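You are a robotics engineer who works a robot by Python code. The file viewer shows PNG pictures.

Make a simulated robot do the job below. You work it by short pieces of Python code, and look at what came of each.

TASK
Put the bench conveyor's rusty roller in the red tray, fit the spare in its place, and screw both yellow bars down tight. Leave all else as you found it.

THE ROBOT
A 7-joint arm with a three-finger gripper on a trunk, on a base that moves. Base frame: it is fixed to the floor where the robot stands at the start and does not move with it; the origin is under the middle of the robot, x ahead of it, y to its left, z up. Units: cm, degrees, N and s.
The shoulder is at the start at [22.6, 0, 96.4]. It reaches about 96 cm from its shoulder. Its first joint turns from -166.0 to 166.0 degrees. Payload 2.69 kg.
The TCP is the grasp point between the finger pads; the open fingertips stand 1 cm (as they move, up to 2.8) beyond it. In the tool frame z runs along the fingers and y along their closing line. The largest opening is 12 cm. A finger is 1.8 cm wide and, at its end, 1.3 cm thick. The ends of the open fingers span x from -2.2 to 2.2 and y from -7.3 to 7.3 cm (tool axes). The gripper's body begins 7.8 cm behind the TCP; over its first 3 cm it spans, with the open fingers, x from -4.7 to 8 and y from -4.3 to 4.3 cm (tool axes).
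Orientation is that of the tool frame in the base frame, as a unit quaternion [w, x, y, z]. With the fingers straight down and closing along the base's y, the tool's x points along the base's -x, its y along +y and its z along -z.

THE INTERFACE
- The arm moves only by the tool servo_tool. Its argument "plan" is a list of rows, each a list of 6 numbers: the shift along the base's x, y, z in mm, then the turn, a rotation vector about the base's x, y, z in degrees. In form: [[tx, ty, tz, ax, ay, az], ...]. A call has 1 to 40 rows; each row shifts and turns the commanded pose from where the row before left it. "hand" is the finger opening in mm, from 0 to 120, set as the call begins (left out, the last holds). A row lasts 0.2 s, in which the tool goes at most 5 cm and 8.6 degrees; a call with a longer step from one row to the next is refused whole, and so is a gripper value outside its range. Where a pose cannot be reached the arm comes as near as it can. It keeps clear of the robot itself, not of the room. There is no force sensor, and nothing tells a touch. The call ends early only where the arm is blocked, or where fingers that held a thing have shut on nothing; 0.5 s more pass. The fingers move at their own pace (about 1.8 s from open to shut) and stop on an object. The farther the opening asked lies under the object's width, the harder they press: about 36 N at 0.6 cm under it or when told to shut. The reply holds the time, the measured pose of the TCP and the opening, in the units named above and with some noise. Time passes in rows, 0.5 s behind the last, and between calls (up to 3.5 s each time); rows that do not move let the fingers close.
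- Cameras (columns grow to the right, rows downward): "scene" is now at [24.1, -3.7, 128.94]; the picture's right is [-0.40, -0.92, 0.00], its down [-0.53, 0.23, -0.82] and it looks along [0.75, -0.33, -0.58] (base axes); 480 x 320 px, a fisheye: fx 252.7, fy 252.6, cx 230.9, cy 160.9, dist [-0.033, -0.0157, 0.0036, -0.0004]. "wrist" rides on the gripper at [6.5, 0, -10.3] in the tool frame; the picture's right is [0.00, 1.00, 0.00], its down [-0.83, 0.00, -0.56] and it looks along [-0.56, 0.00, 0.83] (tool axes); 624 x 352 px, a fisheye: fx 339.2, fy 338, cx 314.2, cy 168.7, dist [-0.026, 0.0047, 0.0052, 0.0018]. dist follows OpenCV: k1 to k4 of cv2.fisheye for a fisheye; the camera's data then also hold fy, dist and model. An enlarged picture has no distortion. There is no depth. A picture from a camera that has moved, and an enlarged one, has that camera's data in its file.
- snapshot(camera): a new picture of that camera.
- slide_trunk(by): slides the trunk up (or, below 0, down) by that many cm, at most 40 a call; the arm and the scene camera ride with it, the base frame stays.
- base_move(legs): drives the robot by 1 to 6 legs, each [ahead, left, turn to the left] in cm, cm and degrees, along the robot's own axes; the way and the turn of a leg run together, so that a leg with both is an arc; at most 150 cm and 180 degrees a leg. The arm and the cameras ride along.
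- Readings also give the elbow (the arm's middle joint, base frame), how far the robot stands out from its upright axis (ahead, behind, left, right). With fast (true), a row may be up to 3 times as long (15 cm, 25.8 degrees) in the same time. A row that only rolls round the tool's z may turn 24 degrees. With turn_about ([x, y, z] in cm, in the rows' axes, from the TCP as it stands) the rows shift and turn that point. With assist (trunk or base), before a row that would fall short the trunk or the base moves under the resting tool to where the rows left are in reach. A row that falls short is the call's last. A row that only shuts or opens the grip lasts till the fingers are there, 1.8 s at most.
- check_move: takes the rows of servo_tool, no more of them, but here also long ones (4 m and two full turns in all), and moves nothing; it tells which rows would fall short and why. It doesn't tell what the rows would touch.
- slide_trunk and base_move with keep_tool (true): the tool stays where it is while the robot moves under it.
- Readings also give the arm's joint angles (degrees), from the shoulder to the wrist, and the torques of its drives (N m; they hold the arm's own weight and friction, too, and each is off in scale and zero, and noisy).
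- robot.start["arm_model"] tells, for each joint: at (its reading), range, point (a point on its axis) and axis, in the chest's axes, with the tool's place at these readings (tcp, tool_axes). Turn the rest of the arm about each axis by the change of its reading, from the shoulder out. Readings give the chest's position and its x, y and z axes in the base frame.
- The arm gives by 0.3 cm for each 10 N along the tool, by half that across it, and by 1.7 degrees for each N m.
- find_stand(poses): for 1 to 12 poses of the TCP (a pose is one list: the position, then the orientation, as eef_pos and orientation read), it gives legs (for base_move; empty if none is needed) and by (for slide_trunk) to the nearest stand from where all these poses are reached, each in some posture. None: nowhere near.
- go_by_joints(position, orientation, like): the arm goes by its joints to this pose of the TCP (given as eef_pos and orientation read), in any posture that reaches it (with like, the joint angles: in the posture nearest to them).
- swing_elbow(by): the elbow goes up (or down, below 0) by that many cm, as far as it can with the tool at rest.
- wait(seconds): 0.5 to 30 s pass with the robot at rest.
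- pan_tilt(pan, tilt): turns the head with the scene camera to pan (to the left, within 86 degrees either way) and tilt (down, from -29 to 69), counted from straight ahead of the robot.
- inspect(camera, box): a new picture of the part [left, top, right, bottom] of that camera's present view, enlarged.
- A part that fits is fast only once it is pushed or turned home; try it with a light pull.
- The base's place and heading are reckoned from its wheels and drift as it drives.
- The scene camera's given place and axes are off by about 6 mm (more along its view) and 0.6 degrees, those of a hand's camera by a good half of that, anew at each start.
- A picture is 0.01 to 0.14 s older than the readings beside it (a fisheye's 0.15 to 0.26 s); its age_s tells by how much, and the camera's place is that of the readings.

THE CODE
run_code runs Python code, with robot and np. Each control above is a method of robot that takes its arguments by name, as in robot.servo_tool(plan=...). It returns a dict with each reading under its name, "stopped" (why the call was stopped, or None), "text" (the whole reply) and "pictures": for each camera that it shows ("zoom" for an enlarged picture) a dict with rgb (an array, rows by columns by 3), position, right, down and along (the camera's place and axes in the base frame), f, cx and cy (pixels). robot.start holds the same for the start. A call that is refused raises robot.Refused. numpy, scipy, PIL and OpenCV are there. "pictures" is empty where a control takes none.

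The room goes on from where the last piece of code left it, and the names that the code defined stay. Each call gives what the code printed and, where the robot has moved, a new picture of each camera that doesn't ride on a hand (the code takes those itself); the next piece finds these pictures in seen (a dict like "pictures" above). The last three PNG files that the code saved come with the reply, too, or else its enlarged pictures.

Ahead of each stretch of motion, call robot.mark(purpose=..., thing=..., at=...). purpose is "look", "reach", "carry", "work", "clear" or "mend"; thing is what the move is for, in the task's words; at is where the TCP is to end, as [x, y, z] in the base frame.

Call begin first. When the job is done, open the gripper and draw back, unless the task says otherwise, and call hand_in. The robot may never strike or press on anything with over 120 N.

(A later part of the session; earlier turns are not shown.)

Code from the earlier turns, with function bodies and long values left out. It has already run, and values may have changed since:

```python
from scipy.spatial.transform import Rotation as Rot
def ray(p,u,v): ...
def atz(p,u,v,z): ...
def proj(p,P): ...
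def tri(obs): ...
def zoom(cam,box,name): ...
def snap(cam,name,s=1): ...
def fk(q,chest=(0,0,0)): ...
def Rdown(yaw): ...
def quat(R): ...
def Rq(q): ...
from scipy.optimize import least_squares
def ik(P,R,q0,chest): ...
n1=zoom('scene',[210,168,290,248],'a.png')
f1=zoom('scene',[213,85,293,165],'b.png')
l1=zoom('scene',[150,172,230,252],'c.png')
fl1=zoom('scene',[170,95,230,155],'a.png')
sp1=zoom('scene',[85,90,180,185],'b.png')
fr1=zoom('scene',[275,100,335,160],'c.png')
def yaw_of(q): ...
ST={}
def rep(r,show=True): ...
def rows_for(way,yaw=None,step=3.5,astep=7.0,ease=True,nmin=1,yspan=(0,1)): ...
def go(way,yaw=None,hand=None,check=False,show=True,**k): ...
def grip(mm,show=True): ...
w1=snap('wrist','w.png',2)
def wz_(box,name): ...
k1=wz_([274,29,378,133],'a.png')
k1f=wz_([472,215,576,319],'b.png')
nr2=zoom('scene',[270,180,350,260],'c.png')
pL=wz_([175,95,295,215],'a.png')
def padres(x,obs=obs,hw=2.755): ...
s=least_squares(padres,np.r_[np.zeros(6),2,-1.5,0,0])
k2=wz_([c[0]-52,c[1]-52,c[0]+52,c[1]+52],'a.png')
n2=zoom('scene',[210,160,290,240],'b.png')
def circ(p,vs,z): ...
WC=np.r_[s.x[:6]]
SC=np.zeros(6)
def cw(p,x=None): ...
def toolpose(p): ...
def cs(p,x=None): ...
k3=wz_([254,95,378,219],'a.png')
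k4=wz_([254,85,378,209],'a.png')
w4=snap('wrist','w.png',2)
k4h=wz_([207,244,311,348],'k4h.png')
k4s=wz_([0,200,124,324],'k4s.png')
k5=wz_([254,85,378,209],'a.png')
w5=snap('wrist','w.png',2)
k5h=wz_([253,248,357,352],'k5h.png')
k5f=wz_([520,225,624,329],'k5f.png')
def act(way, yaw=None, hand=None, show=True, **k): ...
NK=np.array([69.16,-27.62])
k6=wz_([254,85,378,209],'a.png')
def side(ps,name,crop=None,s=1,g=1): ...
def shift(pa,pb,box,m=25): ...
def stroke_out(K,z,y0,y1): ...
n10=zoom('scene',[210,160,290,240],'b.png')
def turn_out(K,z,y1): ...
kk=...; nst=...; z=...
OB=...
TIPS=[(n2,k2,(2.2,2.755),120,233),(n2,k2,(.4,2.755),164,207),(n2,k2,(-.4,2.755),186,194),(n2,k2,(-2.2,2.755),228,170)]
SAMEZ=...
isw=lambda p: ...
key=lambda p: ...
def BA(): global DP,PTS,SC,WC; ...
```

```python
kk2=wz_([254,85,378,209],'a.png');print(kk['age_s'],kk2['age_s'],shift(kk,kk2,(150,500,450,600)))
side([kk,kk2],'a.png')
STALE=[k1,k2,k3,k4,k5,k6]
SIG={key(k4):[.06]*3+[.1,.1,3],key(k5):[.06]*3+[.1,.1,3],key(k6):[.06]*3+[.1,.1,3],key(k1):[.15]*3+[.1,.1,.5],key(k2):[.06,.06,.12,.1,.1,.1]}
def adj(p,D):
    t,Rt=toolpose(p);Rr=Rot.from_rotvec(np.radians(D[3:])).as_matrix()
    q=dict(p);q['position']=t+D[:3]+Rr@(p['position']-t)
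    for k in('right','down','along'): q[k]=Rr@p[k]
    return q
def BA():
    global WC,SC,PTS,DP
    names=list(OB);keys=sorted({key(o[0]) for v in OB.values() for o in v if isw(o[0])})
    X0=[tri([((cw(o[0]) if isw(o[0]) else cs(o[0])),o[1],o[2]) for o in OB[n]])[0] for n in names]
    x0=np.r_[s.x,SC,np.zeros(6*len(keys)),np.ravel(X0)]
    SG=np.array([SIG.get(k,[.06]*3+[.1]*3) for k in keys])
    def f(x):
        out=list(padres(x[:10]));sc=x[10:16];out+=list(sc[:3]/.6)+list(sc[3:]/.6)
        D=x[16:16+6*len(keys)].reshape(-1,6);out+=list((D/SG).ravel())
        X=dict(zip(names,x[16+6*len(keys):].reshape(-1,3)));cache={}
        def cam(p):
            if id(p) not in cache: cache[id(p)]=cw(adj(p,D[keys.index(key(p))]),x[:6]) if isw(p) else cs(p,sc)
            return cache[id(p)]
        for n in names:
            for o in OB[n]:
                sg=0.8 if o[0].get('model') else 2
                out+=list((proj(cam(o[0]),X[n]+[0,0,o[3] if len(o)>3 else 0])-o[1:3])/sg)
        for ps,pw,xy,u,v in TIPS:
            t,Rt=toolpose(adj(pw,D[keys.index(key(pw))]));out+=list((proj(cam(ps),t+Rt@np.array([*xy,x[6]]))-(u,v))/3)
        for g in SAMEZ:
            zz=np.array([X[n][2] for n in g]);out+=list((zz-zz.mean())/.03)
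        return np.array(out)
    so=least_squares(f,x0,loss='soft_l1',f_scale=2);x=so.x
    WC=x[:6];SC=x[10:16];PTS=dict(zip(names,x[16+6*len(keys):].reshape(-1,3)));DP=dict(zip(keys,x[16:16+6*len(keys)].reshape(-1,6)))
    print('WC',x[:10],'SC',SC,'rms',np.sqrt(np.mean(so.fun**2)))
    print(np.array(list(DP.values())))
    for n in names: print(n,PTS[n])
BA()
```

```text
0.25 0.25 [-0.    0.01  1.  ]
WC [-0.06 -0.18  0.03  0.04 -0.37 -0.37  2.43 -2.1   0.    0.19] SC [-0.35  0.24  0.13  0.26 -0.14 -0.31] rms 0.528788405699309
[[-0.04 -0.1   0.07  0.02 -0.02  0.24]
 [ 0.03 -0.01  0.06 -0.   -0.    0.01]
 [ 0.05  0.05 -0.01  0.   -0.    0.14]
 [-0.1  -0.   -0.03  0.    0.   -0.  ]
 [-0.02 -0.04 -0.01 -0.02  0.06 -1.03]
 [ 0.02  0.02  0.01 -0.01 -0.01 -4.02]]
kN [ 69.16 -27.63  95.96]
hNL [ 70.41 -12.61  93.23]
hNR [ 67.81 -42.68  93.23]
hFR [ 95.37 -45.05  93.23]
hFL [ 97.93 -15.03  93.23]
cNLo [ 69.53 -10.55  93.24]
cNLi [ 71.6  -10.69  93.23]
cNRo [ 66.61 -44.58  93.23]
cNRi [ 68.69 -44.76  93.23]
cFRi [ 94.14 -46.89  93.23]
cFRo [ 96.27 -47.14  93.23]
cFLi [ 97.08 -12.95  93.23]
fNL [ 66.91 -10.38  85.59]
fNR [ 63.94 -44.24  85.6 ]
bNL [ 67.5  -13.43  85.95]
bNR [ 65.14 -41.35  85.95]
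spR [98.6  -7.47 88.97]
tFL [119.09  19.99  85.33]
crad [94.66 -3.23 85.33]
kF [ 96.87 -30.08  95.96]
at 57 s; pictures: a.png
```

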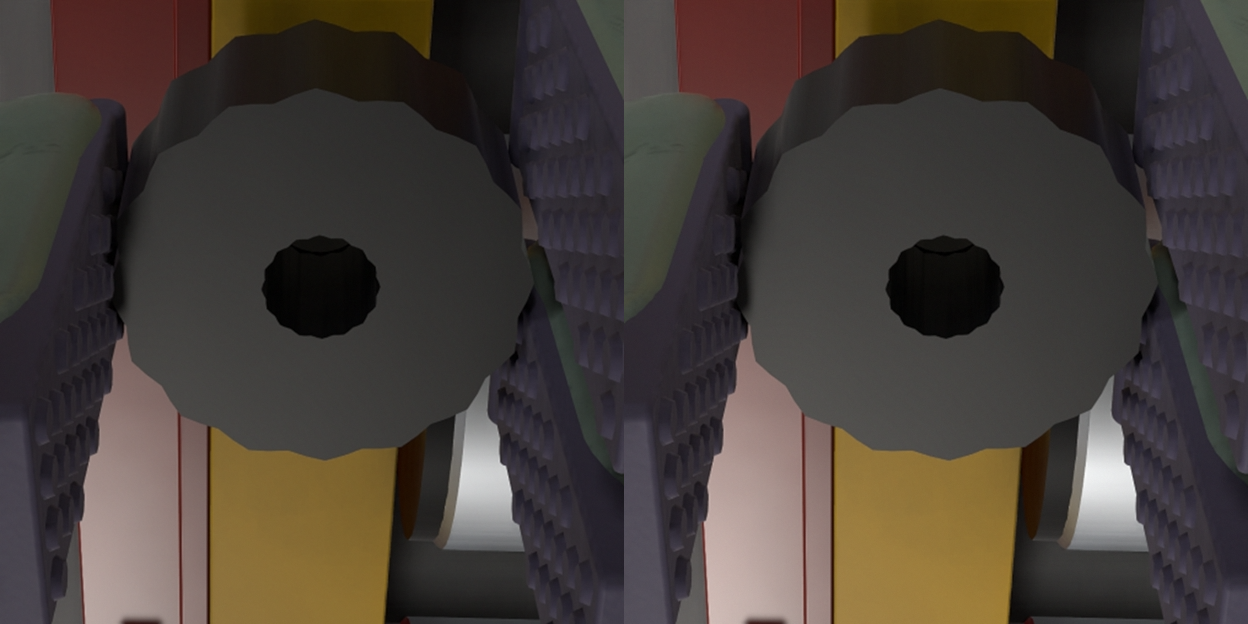

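```python
def seq(parts,hand=None,settle=1,first=False,show=True,check=False):
    # parts: list of (waypoints, dict) joined into one flowing call
    P0,Y0=ST['P'].copy(),ST['yaw'];rows=[[0.]*6] if first else []
    for way,k in parts:
        if np.ndim(way)==1: way=[way]
        k=dict(k);rw,P,Y=rows_for(way,k.pop('yaw',None),**k);rows+=rw;ST['P']=P;ST['yaw']=Y
    rows+=[[0.]*6]*settle
    if check:
        ST['P'],ST['yaw']=P0,Y0;print(len(rows),robot.check_move(plan=rows[:40])['text']);return
    for i in range(0,len(rows),40):
        r=robot.servo_tool(plan=rows[i:i+40],**({} if hand is None else {'hand':hand}))
        if r['stopped']:
            print('STOPPED',r['text']);break
    return rep(r,show)
KS1=np.array([70,-53.0])
robot.mark(purpose='carry',thing='knob of the near yellow bar',at=[70,-53,89.0])
r=seq([((*NK,99.6),dict(step=0.9,ease=False)),
       ([(69.17,-28,101),(69.6,-40,101.5),(70,-51.5,98),(*KS1,90.2)],dict(yaw=235)),
       ((*KS1,89.0),dict(step=0.45,ease=False))])
print(snap('wrist','w.png')['position'])
a=zoom('scene',[310,170,390,250],'a.png');st1=zoom('scene',[210,170,290,250],'b.png')
```

```text
t 61.8 pos [69.99, -52.96, 89.05] cmd [ 70. -53.  89.] yaw -124.8 235.0 tilt [0.26 0.  ] w 3.32 stop None 
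  q [-17.3, 107.0, 84.1, 122.5, 72.8, 85.8, -160.6] tq [-0.4, 13.45, -9.65, -2.89, 0.01, 0.09, -0.02] chest [32.37, -24.42, 103.4]
[ 73.53 -47.66  99.55]
at 62 s; pictures: scene, w.png, a.png, b.png
```

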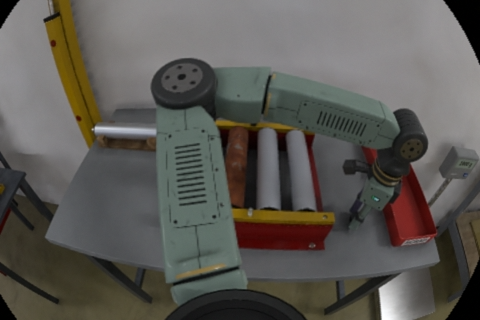

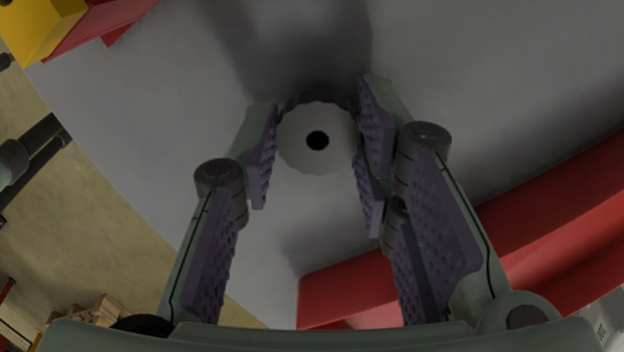

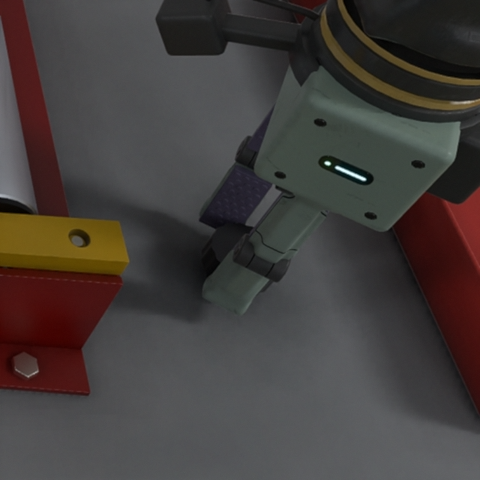

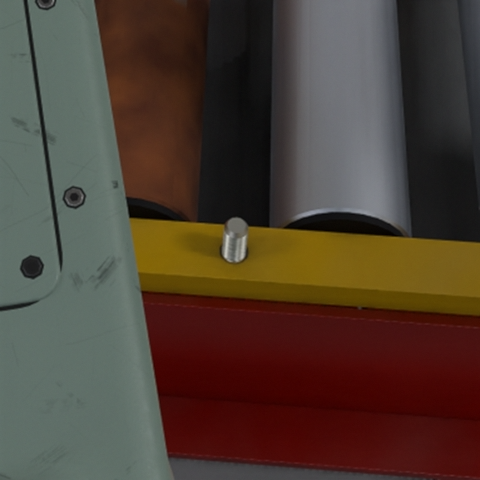

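```python
def jac(q):
    p,R,_=fk(q);J=np.zeros((6,7))
    for i in range(7):
        q2=np.array(q,float);q2[i]+=0.01;p2,R2,_=fk(q2)
        J[:3,i]=(p2-p)/100/np.radians(.01);J[3:,i]=Rot.from_matrix(R2@R.T).as_rotvec()/np.radians(.01)
    return J
def dforce(ra,rb):
    J=jac(rb['joint angles']);dt=np.array(rb['joint torques'])-ra['joint torques']
    w=np.array([.3,.3,.3,.3,.1,.1,.05])
    return np.linalg.lstsq(J[:3].T/w[:,None],dt/w,rcond=None)[0]   # force the hand exerts
ra=r
r=go((*KS1,88.8));print(dforce(ra,r))
```

```text
t 62.2 pos [69.98, -52.95, 89.05] cmd [ 70.  -53.   88.8] yaw -124.8 235.0 tilt [ 0.15 -0.05] w 3.32 stop None 
  q [-17.3, 106.9, 84.1, 122.6, 72.9, 85.8, -160.5] tq [-0.13, 12.17, -7.46, -2.72, 0.11, -0.13, 0.0] chest [32.35, -24.4, 103.41]
[ 0.36 -1.12 -6.87]
at 62 s; pictures: scene
```

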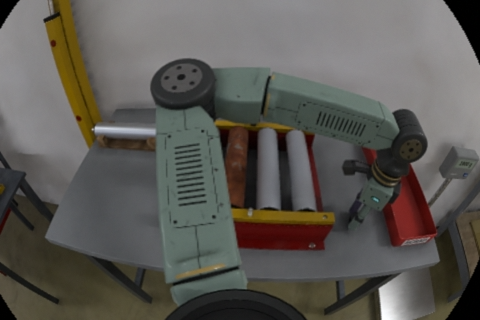

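```python
robot.mark(purpose='clear',thing='knob of the near yellow bar',at=[70,-53,93])
r=seq([((*KS1,93),dict(step=2,ease=False))],hand=50,first=True,settle=0)
ks1w=wz_([262,55,366,159],'a.png')
FK=np.array([96.7,-30.05])
robot.mark(purpose='reach',thing='knob of the far yellow bar',at=[96.7,-30.05,97.1])
r=seq([([(73,-51,100),(86,-39,103),(*FK,100.2)],dict(yaw=-30,astep=8.5,ease=False))],settle=2)
ks1=zoom('scene',[310,170,390,250],'c.png')
w=snap('wrist','w.png',2);c=proj(cw(w),(*FK,95.96));print(c)
kf1=wz_([c[0]-52,c[1]-52,c[0]+52,c[1]+52],'b.png')
```

```text
t 63.9 pos [70.02, -53.0, 93.15] cmd [ 70. -53.  93.] yaw -124.8 235.0 tilt [-0.1  -0.05] w 4.98 stop None 
  q [-17.9, 109.6, 79.5, 120.3, 67.9, 88.7, -159.0] tq [-0.05, 14.04, -9.46, -3.82, -0.04, 0.15, -0.04] chest [32.37, -24.42, 103.39]
t 70.7 pos [96.58, -30.06, 100.31] cmd [ 96.7  -30.05 100.2 ] yaw -29.8 -30.0 tilt [-0.17 -0.19] w 4.98 stop None 
  q [-37.7, 105.6, 76.6, 83.7, 75.1, 104.5, 160.1] tq [-0.31, 19.65, -9.49, -2.02, 0.06, 0.0, -0.06] chest [32.38, -24.43, 103.39]
[319.79 107.94]
at 71 s; pictures: scene, c.png, w.png, b.png
```

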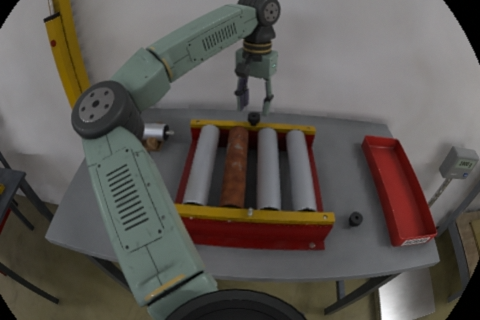

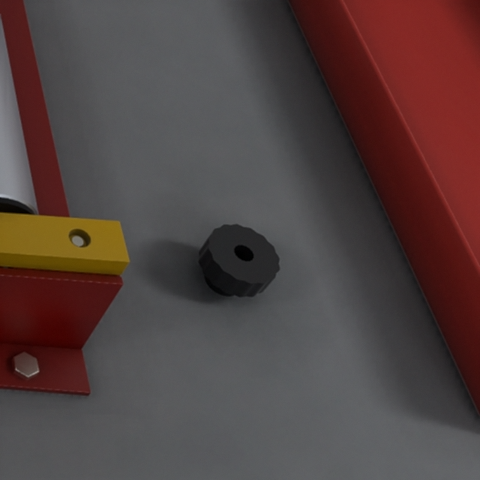

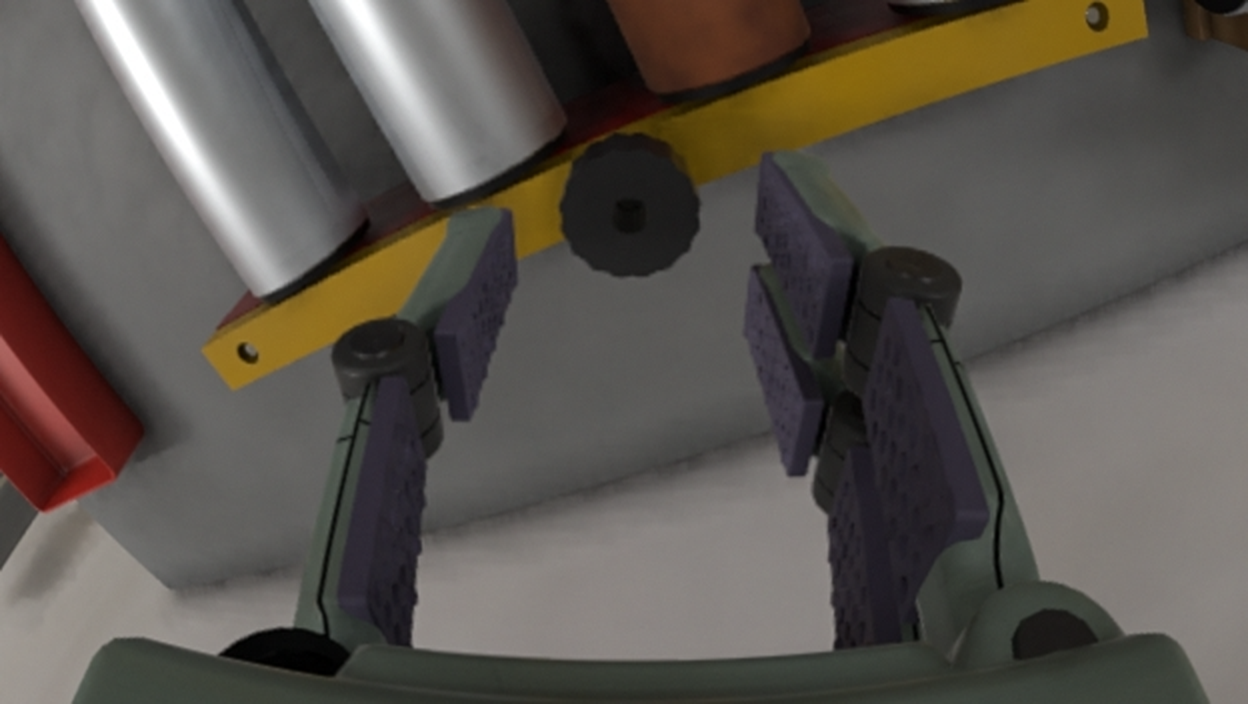

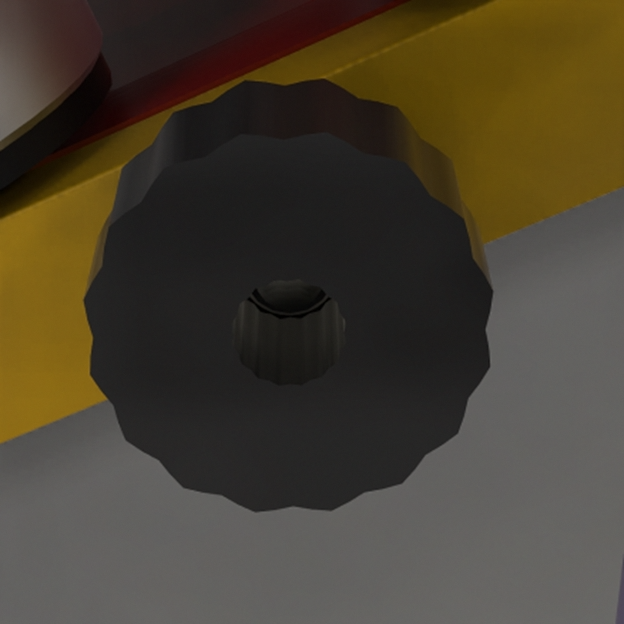

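```python
wf1=w
vf=[(248,133),(330,133),(404,161),(463,218),(493,291),(490,364),(458,433),(403,483),(331,511),(255,512),(183,487),(126,440),(90,374),(83,299),(113,222),(170,163)]
for z in (95.8,95.95,96.1): print(z,circ(cw(kf1),vf,z))
print(toolpose(kf1)[0])
kf1R=wz_([72,124,176,228],'a.png');kf1L=wz_([496,0,600,104],'b.png')
f2=zoom('scene',[213,70,293,150],'c.png')
print('knob on bench',atz(cs(ks1),244,253,87.95))
```

```text
95.8 (array([ 96.68, -30.28]), np.float64(3.424), np.float64(0.004))
95.95 (array([ 96.62, -30.25]), np.float64(3.389), np.float64(0.004))
96.1 (array([ 96.57, -30.22]), np.float64(3.354), np.float64(0.004))
[ 96.63 -30.12 100.24]
knob on bench [ 69.97 -53.09  87.95]
at 71 s; pictures: a.png, b.png, c.png
```

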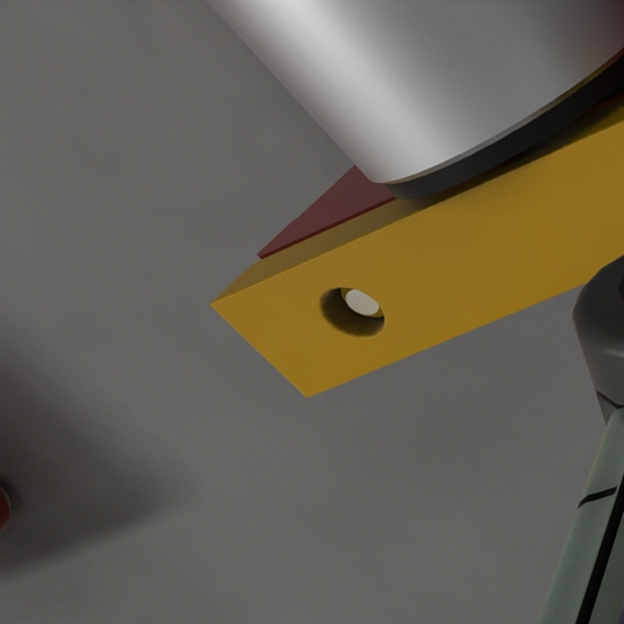

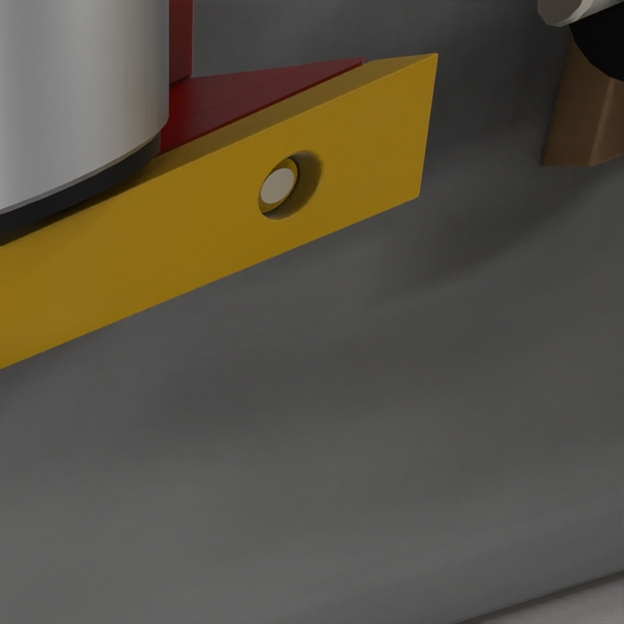

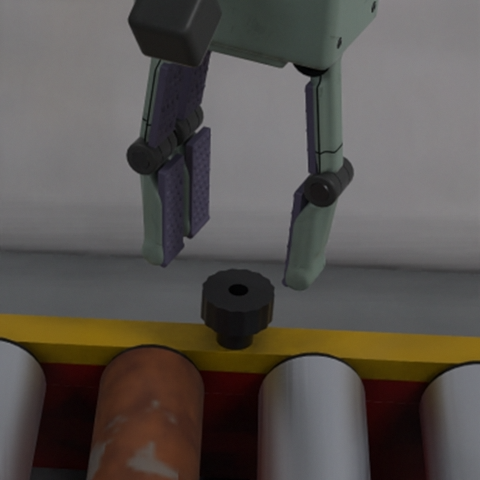

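```python
FK=np.array([96.68,-30.2])
r=seq([((*FK,97.1),dict(step=1.8))],hand=46,settle=0)
r=grip(24)
kf2=wz_([254,85,378,209],'a.png')
robot.mark(purpose='work',thing='knob of the far yellow bar',at=[96.68,-30.2,97.9])
r=seq([((*FK,97.21),dict(yaw=293,astep=22))],settle=1)
kf3=wz_([254,85,378,209],'b.png');side([kf2,kf3],'a.png')
f3=zoom('scene',[213,70,293,150],'b.png')
wf3=snap('wrist','w.png',2)
```

```text
t 71.5 pos [96.72, -30.22, 97.18] cmd [ 96.68 -30.2   97.1 ] yaw -29.7 -30.0 tilt [-0.17 -0.19] w 4.6 stop None 
  q [-38.4, 103.3, 78.4, 86.3, 76.9, 102.1, 159.1] tq [0.17, 19.48, -10.39, -2.24, 0.0, 0.08, -0.05] chest [32.39, -24.42, 103.39]
t 72.7 pos [96.72, -30.23, 97.18] cmd [ 96.68 -30.2   97.1 ] yaw -29.8 -30.0 tilt [-0.17 -0.19] w 3.27 stop None 
  q [-38.4, 103.3, 78.4, 86.3, 76.9, 102.1, 159.2] tq [-0.22, 19.36, -10.13, -2.16, 0.06, 0.09, -0.03] chest [32.38, -24.42, 103.39]
t 76.9 pos [96.55, -30.21, 97.32] cmd [ 96.68 -30.2   97.21] yaw -66.6 293.0 tilt [-0.32 -0.07] w 3.27 stop None 
  q [-39.5, 113.2, 88.5, 86.3, 66.8, 92.9, -160.9] tq [0.23, 19.13, -10.14, -4.81, 0.3, -0.75, -0.03] chest [32.36, -24.41, 103.39]
at 77 s; pictures: scene, a.png, b.png, w.png
```

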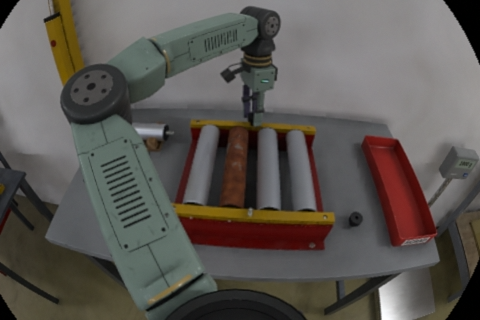

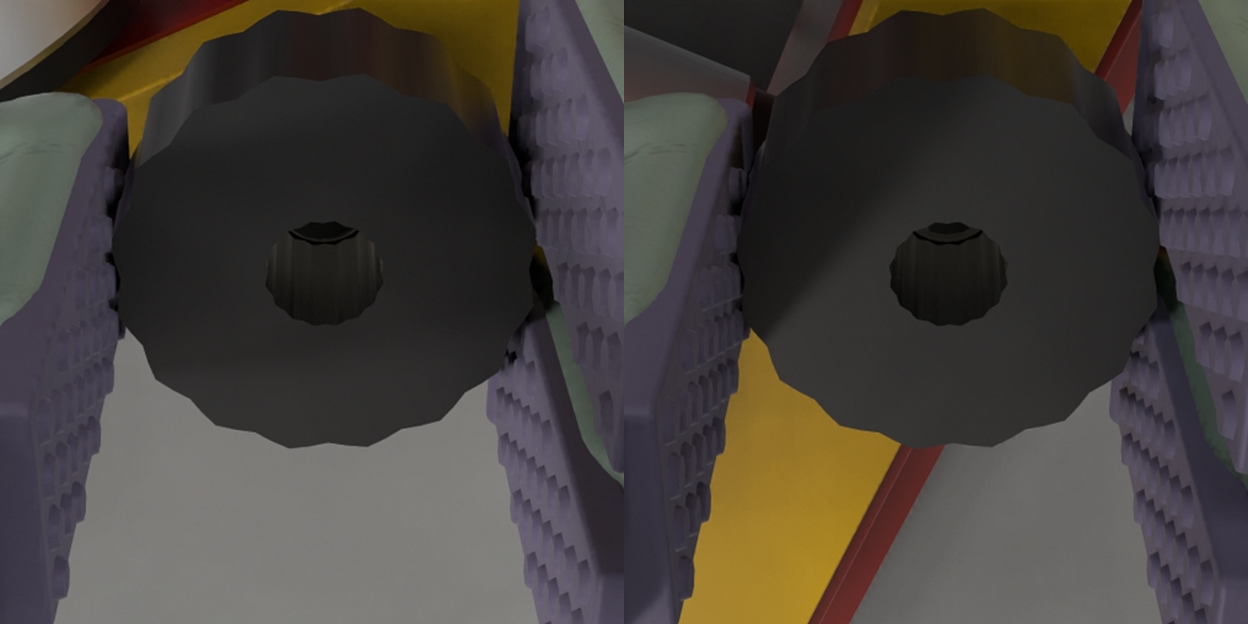

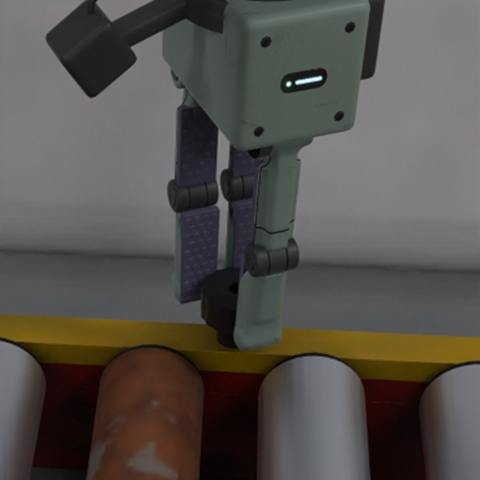

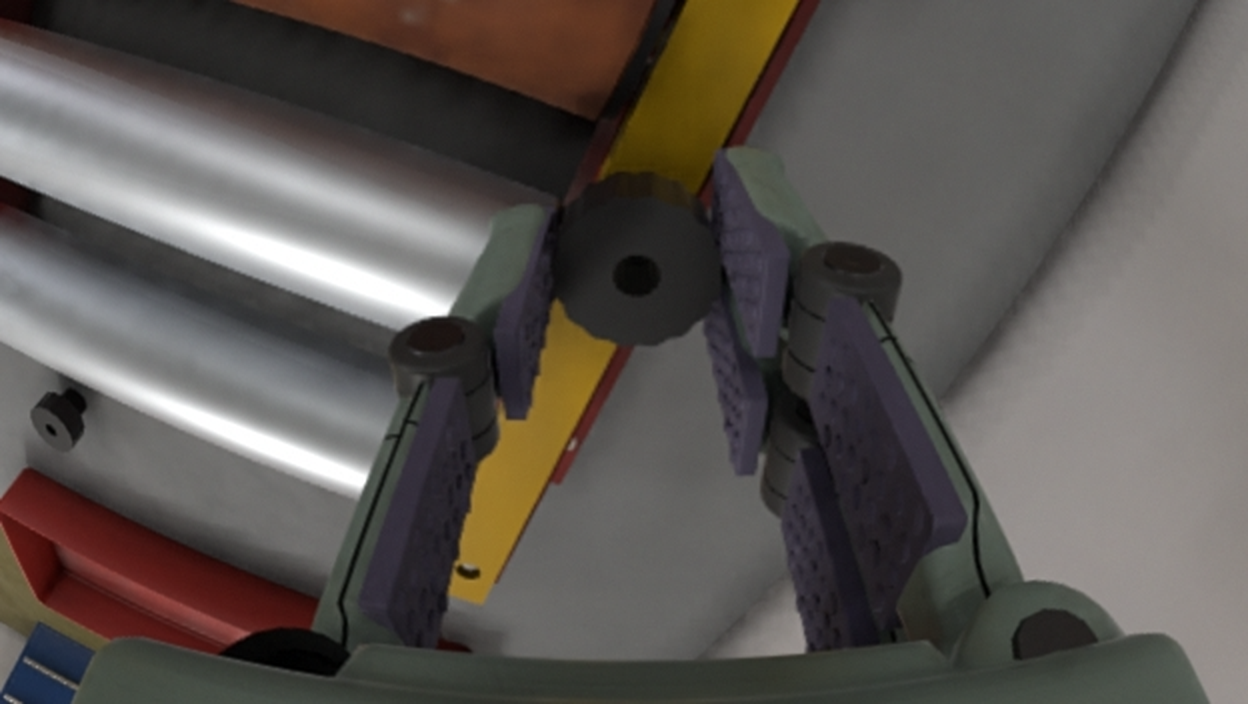

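```python
FK=np.array([96.64,-30.2])
z=97.13;nst=1
for i in range(4):
    act((*FK,z),yaw=-30,hand=46,astep=23.5,show=False)
    r=turn_out(FK,z,293);nst+=1;z+=0.112
    nn=zoom('scene',[213,70,293,150],'b.png');kk=wz_([254,85,378,209],'a.png')
    lag=ST['P'][2]-0.5*(r['eef_pos'][2]+toolpose(kk)[0][2])
    print(nst,'lag',lag,shift(f3,nn,(245,230,300,280)))
    if lag<0.08 or r['stopped']: break
```

```text
t 86.3 pos [96.7, -30.17, 97.43] cmd [ 96.64 -30.2   97.54] yaw -66.6 293.0 tilt [0. 0.] w 3.28 stop None 
  q [-39.7, 113.1, 88.2, 86.4, 66.9, 93.1, -161.0] tq [-0.58, 22.21, -12.72, -5.48, 0.28, -0.45, -0.07] chest [32.41, -24.42, 103.37]
2 lag 0.12494190810869554 [-1.07 -2.19  0.99]
t 95.7 pos [96.68, -30.27, 97.36] cmd [ 96.64 -30.2   97.65] yaw -66.6 293.0 tilt [ 0.03 -0.16] w 3.32 stop None 
  q [-39.8, 115.0, 90.1, 86.5, 65.0, 91.3, -160.3] tq [-0.34, 21.85, -12.61, -6.0, 0.33, -0.54, -0.01] chest [32.38, -24.15, 103.45]
3 lag 0.2419233609744822 [-0.11 -2.43  0.98]
t 105.2 pos [96.5, -30.29, 97.63] cmd [ 96.64 -30.2   97.77] yaw -66.9 293.0 tilt [-0.03 -0.25] w 3.26 stop None 
  q [-39.7, 114.9, 89.7, 86.2, 65.0, 91.9, -160.0] tq [-1.64, 21.43, -12.26, -6.11, 0.66, 0.14, -0.06] chest [32.47, -24.42, 103.37]
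4 lag 0.11006655652464303 [ 4.69 -9.69  0.96]
t 115.0 pos [96.8, -30.2, 98.14] cmd [ 96.64 -30.2   97.88] yaw -66.5 293.0 tilt [-0.19  0.13] w 3.26 stop None 
  q [-39.5, 113.6, 88.1, 85.8, 66.5, 93.5, -160.8] tq [0.26, 19.05, -9.72, -4.24, 0.01, 0.03, 0.0] chest [32.38, -24.28, 103.52]
5 lag -0.19267778069441022 [  4.01 -14.43   0.95]
at 115 s; pictures: scene, b.png, a.png
```

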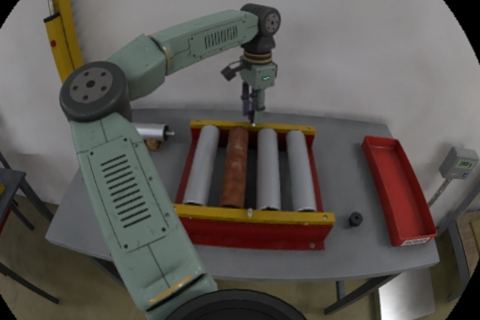

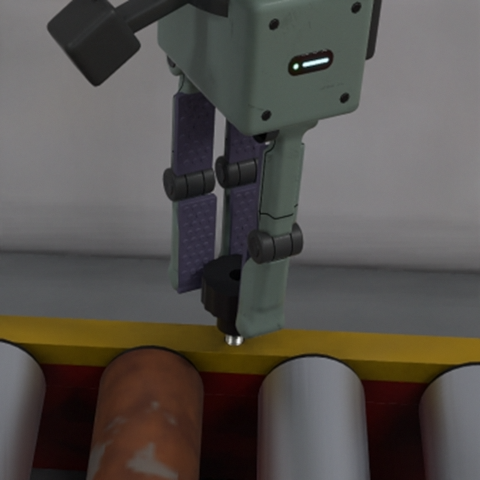

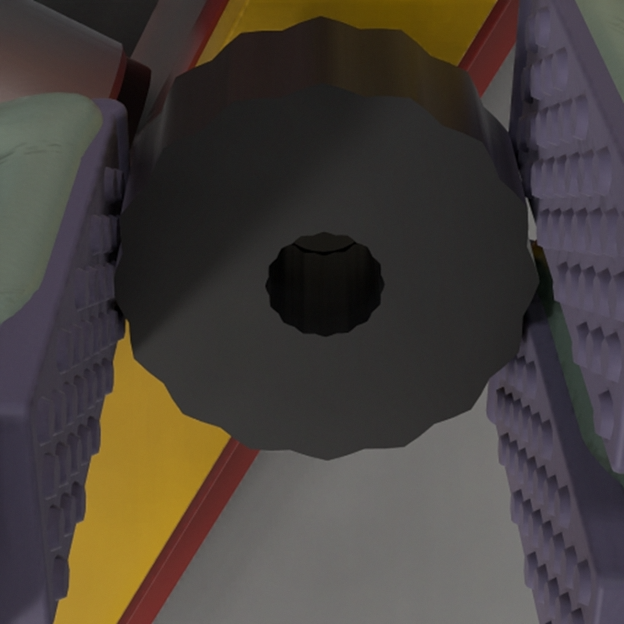

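```python
def cam(p):
    if isw(p): return cw(adj(p,DP[key(p)]) if key(p) in DP else p)
    return cs(p)
def zat(p,u,v,xy):
    o,d=ray(cam(p),u,v);t=(np.array(xy[:2])-o[:2])@d[:2]/(d[:2]@d[:2]);return o+t*d
A=atz(cam(k5f),228,311,93.2);print(A,zat(k5f,203,281,A))
A=atz(cam(kf1L),438,53,93.2);print(A,zat(kf1L,367,62,A))
A=atz(cam(kf1R),210,303,93.2);print(A,zat(kf1R,255,262,A))
print('holes',atz(cam(kf1L),290,185,93.2),atz(cam(kf1R),352.5,312,93.2))
t1=zoom('scene',[345,120,425,200],'a.png');t2=zoom('scene',[370,180,450,260],'b.png')
```

```text
[ 94.22 -46.95  93.2 ] [ 94.23 -46.94  92.13]
[ 97.09 -13.39  93.2 ] [ 97.1  -13.39  91.91]
[ 94.06 -46.95  93.2 ] [ 94.07 -46.94  92.02]
holes [ 97.92 -15.43  93.2 ] [ 95.27 -45.11  93.2 ]
at 115 s; pictures: a.png, b.png
```

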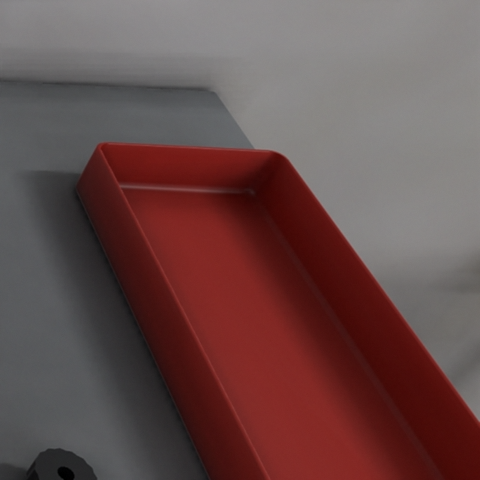

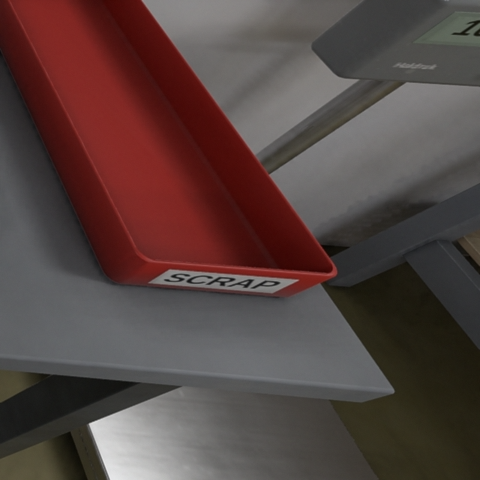

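```python
A=atz(cam(t1),76,190,85.2);print('tray far-left foot',A,zat(t1,100,143,A))
A=atz(cam(t2),110,282,85.2);print('tray near-left foot',A,zat(t2,138,260,A))
for p,u,v in [(t1,98,142),(t1,281,150),(t2,138,261),(t2,342,277)]: print(atz(cam(p),u,v,89.7))
print('table',atz(cam(t1),213,88,85.2),atz(cam(t2),394,390,85.2))
KS2=np.array([90,-53.5])
robot.mark(purpose='carry',thing='knob of the far yellow bar',at=[90,-53.5,89.0])
ra=seq([((*FK,99.6),dict(step=0.9,ease=False)),
       ([(96.6,-30.6,101),(94,-42,101.5),(90.5,-52.3,98),(*KS2,90.2)],dict(yaw=262)),
       ((*KS2,88.85),dict(step=0.45,ease=False))])
w=snap('wrist','w.png');print(toolpose(w)[0])
a=zoom('scene',[290,120,370,200],'a.png');st2=zoom('scene',[213,85,293,165],'b.png')
```

```text
tray far-left foot [ 97.   -65.63  85.2 ] [ 97.08 -65.54  90.01]
tray near-left foot [ 62.01 -62.68  85.2 ] [ 62.14 -62.62  89.08]
[ 97.58 -65.73  89.7 ]
[ 96.5  -79.28  89.7 ]
[ 61.81 -62.05  89.7 ]
[ 60.58 -75.97  89.7 ]
table [110.58 -83.55  85.2 ] [ 54.47 -78.38  85.2 ]
t 119.4 pos [89.98, -53.55, 89.05] cmd [ 90.   -53.5   88.85] yaw -97.9 262.0 tilt [0. 0.] w 3.26 stop None 
  q [-12.9, 107.7, 94.8, 88.1, 72.2, 86.1, -155.9] tq [0.08, 17.75, -8.9, -2.87, 0.07, -0.12, -0.03] chest [32.37, -24.31, 103.4]
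[ 89.91 -53.55  89.15]
at 119 s; pictures: scene, w.png, a.png, b.png
```

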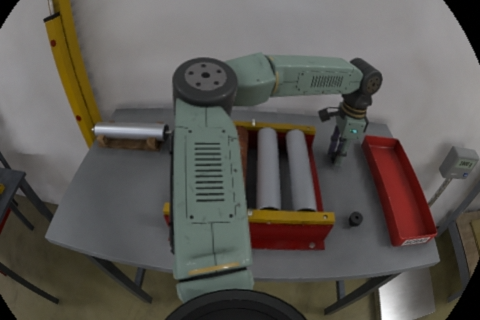

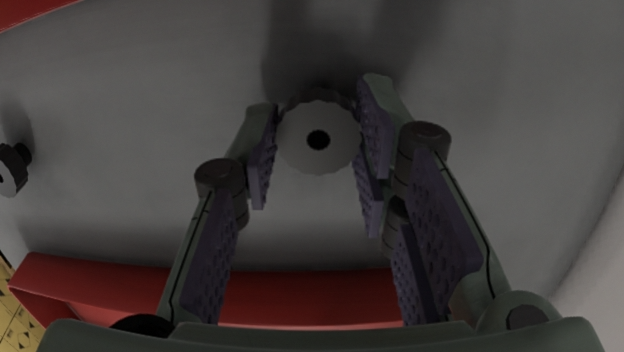

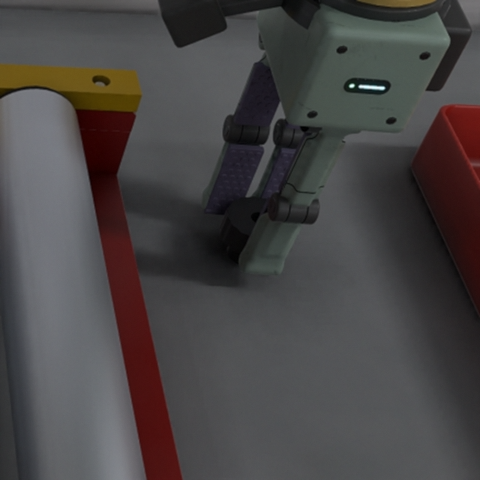

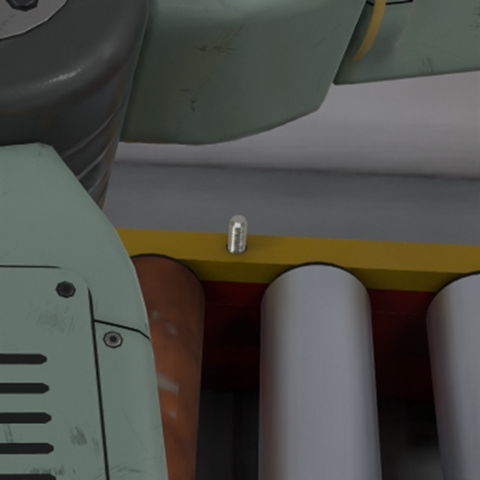

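```python
robot.mark(purpose='clear',thing='knob of the far yellow bar',at=[90,-53.5,93])
r=seq([((*KS2,93),dict(step=2,ease=False))],hand=50,first=True,settle=0)
robot.mark(purpose='reach',thing='far yellow bar',at=[96.64,-30.2,95.0])
r=seq([([(90.7,-51.5,98.5),(94,-40,100.5),(*FK,98.6)],dict(yaw=265.1))],hand=34,settle=2)
ks2=zoom('scene',[290,120,370,200],'c.png')
wb1=snap('wrist','w.png',2);c=proj(cw(wb1),(*FK,93.2));print(c)
b1=wz_([c[0]-52,c[1]-52,c[0]+52,c[1]+52],'a.png')
c=proj(cw(wb1),PTS['hFR']);b1h=wz_([c[0]-52,c[1]-52,c[0]+52,c[1]+52],'a.png')
side([b1,b1h],'a.png');print(toolpose(b1)[0])
```

```text
t 121.1 pos [90.14, -53.59, 93.16] cmd [ 90.  -53.5  93. ] yaw -97.9 262.0 tilt [0. 0.] w 5.02 stop None 
  q [-12.8, 110.5, 92.3, 86.1, 69.5, 89.3, -154.7] tq [0.41, 19.19, -9.88, -3.92, 0.0, 0.13, -0.05] chest [32.39, -24.32, 103.38]
t 124.1 pos [96.55, -30.27, 98.8] cmd [ 96.64 -30.2   98.6 ] yaw -94.6 265.1 tilt [-0.17 -0.16] w 3.38 stop None 
  q [-39.3, 111.4, 84.9, 85.2, 68.7, 96.5, -133.4] tq [-0.27, 19.02, -9.59, -3.43, 0.08, 0.0, -0.07] chest [32.4, -24.3, 103.55]
[315.71  96.78]
[ 96.73 -30.2   98.77]
at 124 s; pictures: scene, c.png, w.png, a.png
```

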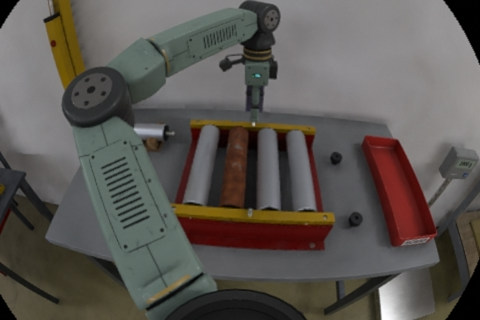

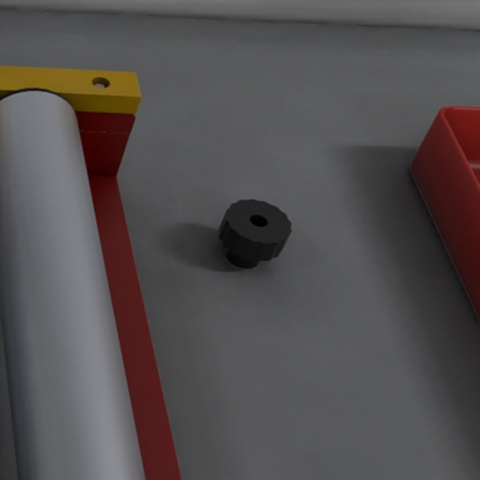

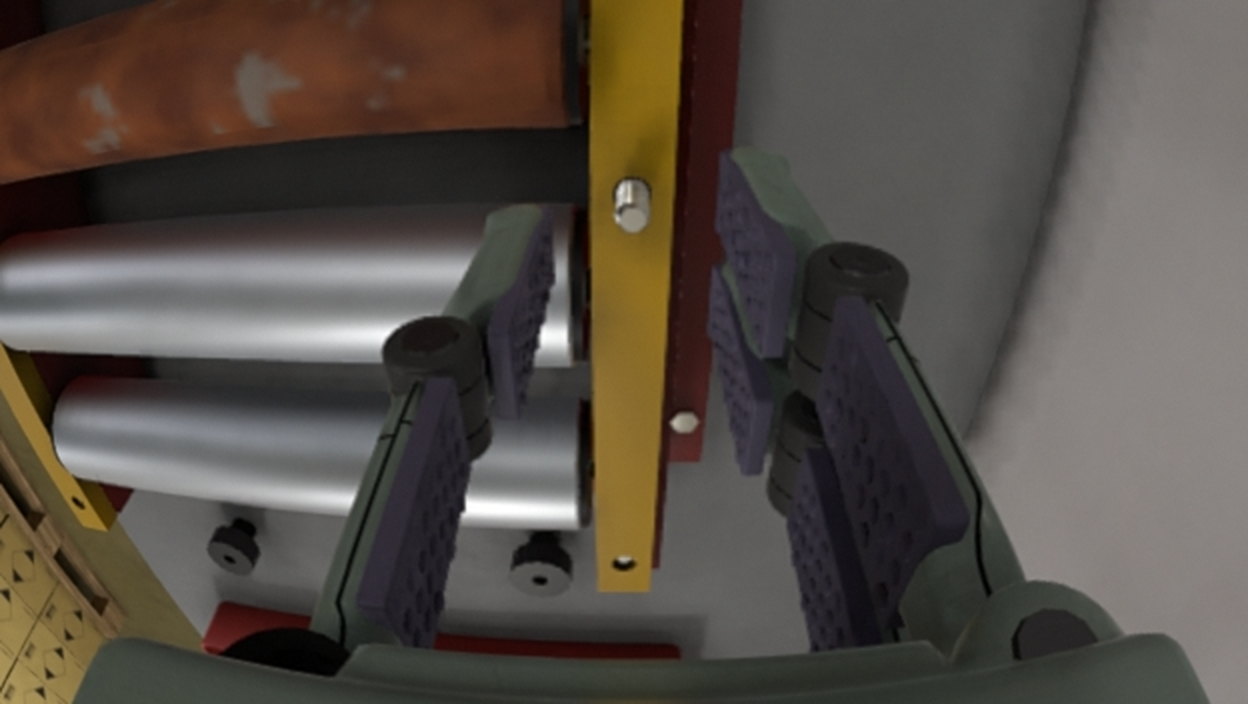

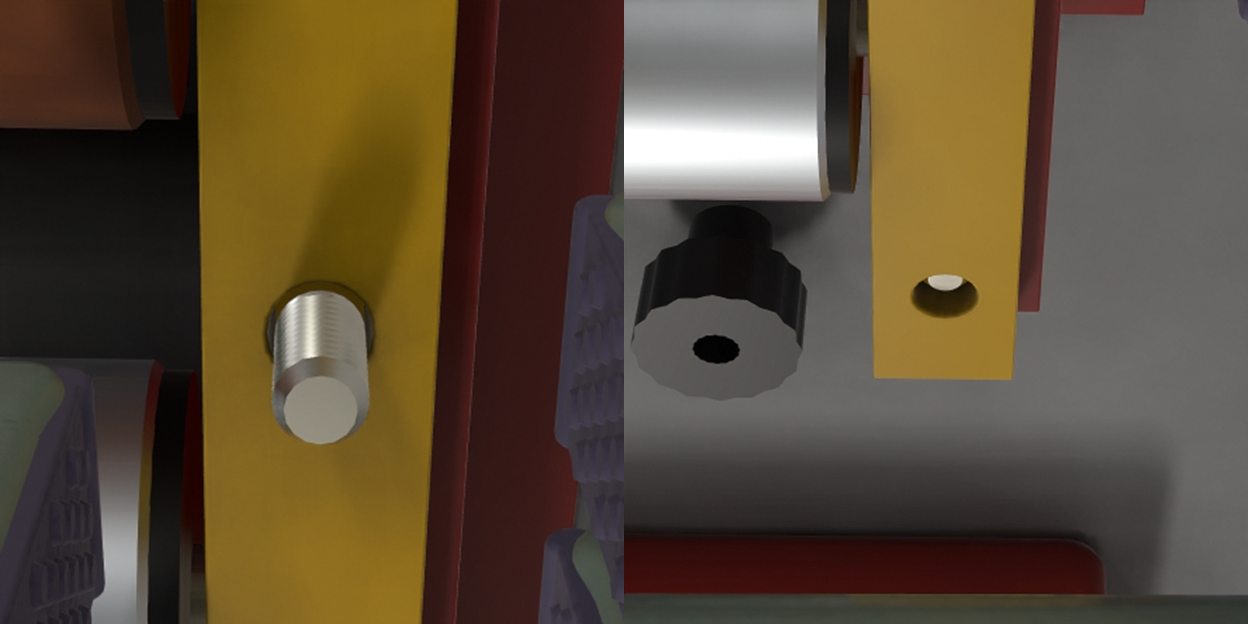

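```python
S=atz(cam(b1),320,334,93.2);H=atz(cam(b1h),320,296,93.2);print(S,H,np.linalg.norm(S-H),np.degrees(np.arctan2(-(S-H)[0],(S-H)[1])))
print('stud top',zat(b1,320,410,S), 'hole dia',np.linalg.norm(atz(cam(b1),264,334,93.2)-atz(cam(b1),376,334,93.2)))
t,Rt=toolpose(b1);print(t,np.degrees(np.arctan2(-Rt[1,0],-Rt[0,0])))
print('roller ends',atz(cam(b1),183,115,91.5),atz(cam(b1),192,372,92))
print('knob2',atz(cam(b1h),92,349,87.95),atz(cam(ks2),259,220,87.95))
```

```text
[ 96.68 -30.23  93.2 ] [ 95.38 -45.21  93.2 ] 15.040850081059718 -4.936468116021392
stud top [ 96.67 -30.23  94.81] hole dia 0.9928841728209495
[ 96.73 -30.2   98.77] -94.29701706830494
roller ends [ 95.52 -28.72  91.5 ] [ 95.39 -31.02  92.  ]
knob2 [ 90.21 -53.69  87.95] [ 90.21 -53.66  87.95]
at 124 s; pictures: none, as the robot has not moved
```

```python
FB=np.array([96.6,-30.23])
r=seq([((*FB,94.95),dict(yaw=264.5,step=1.5))],settle=0)
rg=rep(robot.servo_tool(plan=[[0]*6,[0]*6],hand=10))
def barpics(tag):
    w=snap('wrist','w.png',2)
    a=wz_([264,70,368,174],'a.png');h=wz_([262,245,366,349],'b.png');side([a,h],'a.png');print(toolpose(a)[0])
    return w,a,h
fb_w0,fb_a0,fb_h0=barpics('fb0')
fb_s0=zoom('scene',[183,55,323,195],'b.png')
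```

```text
t 125.3 pos [96.74, -30.29, 95.06] cmd [ 96.6  -30.23  94.95] yaw -95.1 264.5 tilt [-0.25 -0.23] w 3.38 stop None 
  q [-39.8, 109.0, 87.2, 88.0, 70.8, 93.3, -134.0] tq [0.07, 18.63, -10.19, -3.13, -0.01, 0.01, -0.03] chest [32.41, -24.29, 103.55]
t 126.5 pos [96.74, -30.31, 95.07] cmd [ 96.6  -30.23  94.95] yaw -95.1 264.5 tilt [-0.25 -0.23] w 2.1 stop None 
  q [-39.8, 109.0, 87.2, 88.0, 70.8, 93.3, -134.0] tq [-0.13, 18.56, -10.12, -3.44, -0.05, 0.11, 0.0] chest [32.41, -24.29, 103.55]
[ 96.69 -30.21  95.15]
at 127 s; pictures: scene, w.png, a.png, b.png
```

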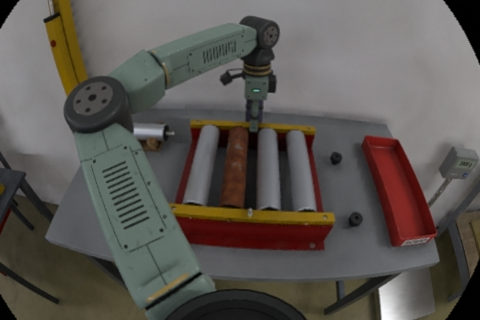

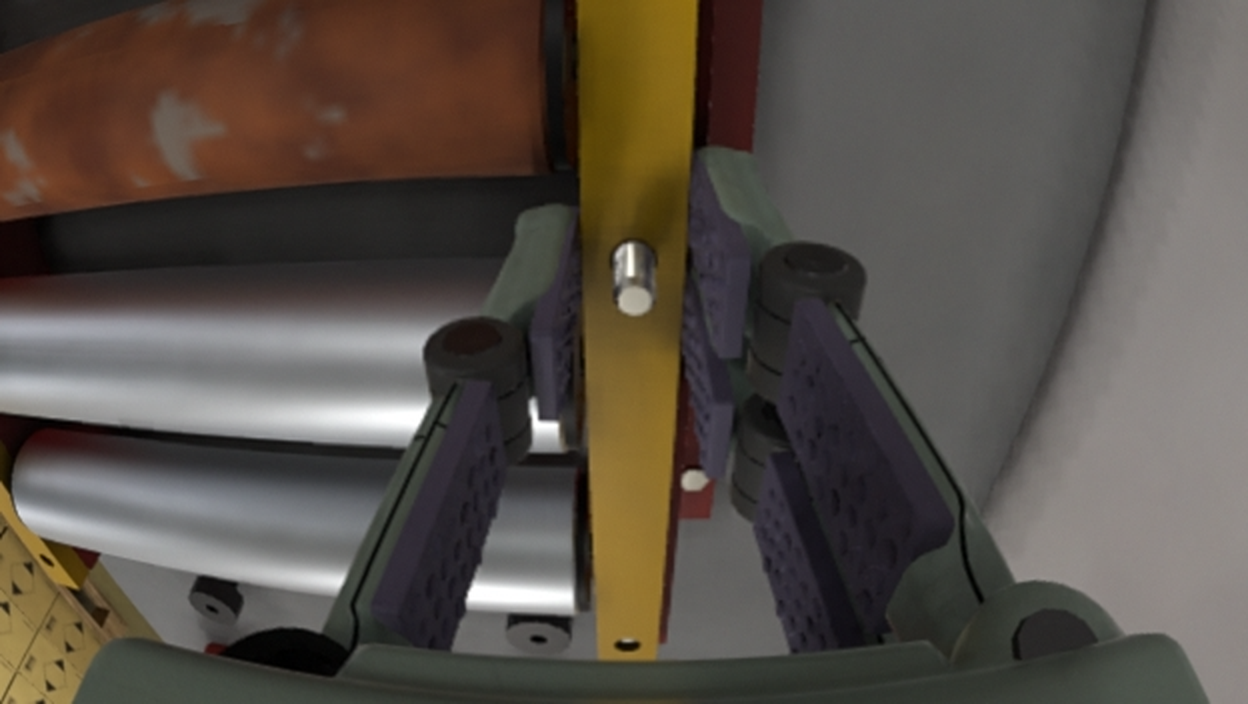

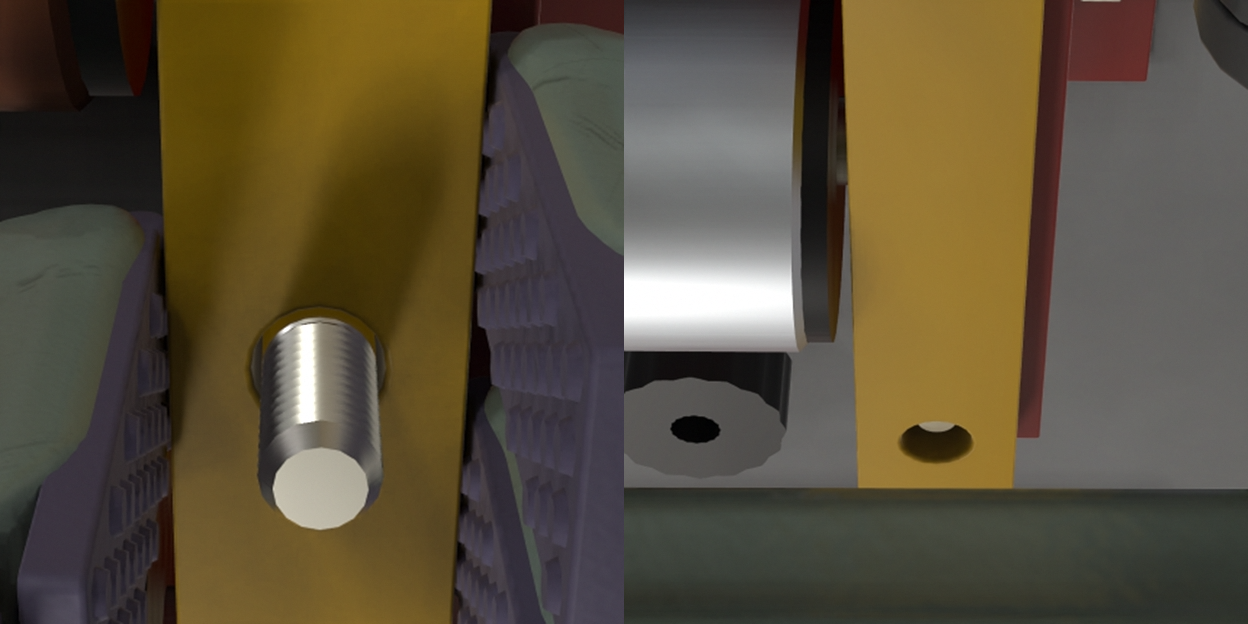

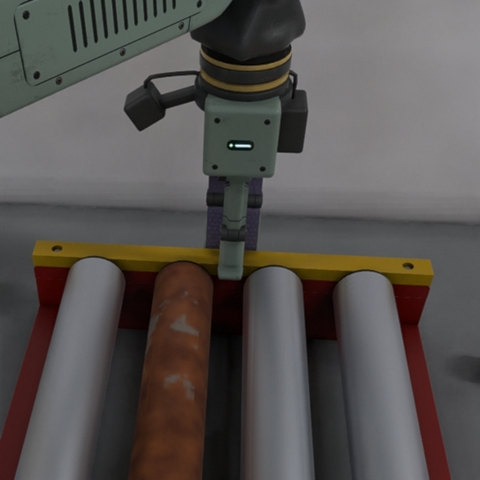

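```python
robot.mark(purpose='carry',thing='far yellow bar',at=[104.6,-30.9,88.2])
r=seq([((*FB,98.25),dict(step=0.7))],settle=1);print(dforce(rg,r))
fb_w1,fb_a1,fb_h1=barpics('fb1')
fb_s1=zoom('scene',[183,55,323,195],'b.png')
fb_sL1=robot.inspect(camera='scene',box=[170,95,230,155])['pictures']['zoom'];fb_sR1=robot.inspect(camera='scene',box=[275,100,335,160])['pictures']['zoom']
```

```text
t 128.0 pos [96.68, -30.25, 98.39] cmd [ 96.6  -30.23  98.25] yaw -95.1 264.5 tilt [-0.25 -0.23] w 2.1 stop None 
  q [-39.3, 111.4, 85.3, 85.4, 68.6, 96.0, -132.9] tq [0.11, 19.49, -10.6, -4.11, -0.03, 0.11, -0.01] chest [32.41, -24.29, 103.55]
[0.23 0.03 2.06]
[ 96.66 -30.16  98.48]
at 128 s; pictures: scene, w.png, a.png, b.png
```

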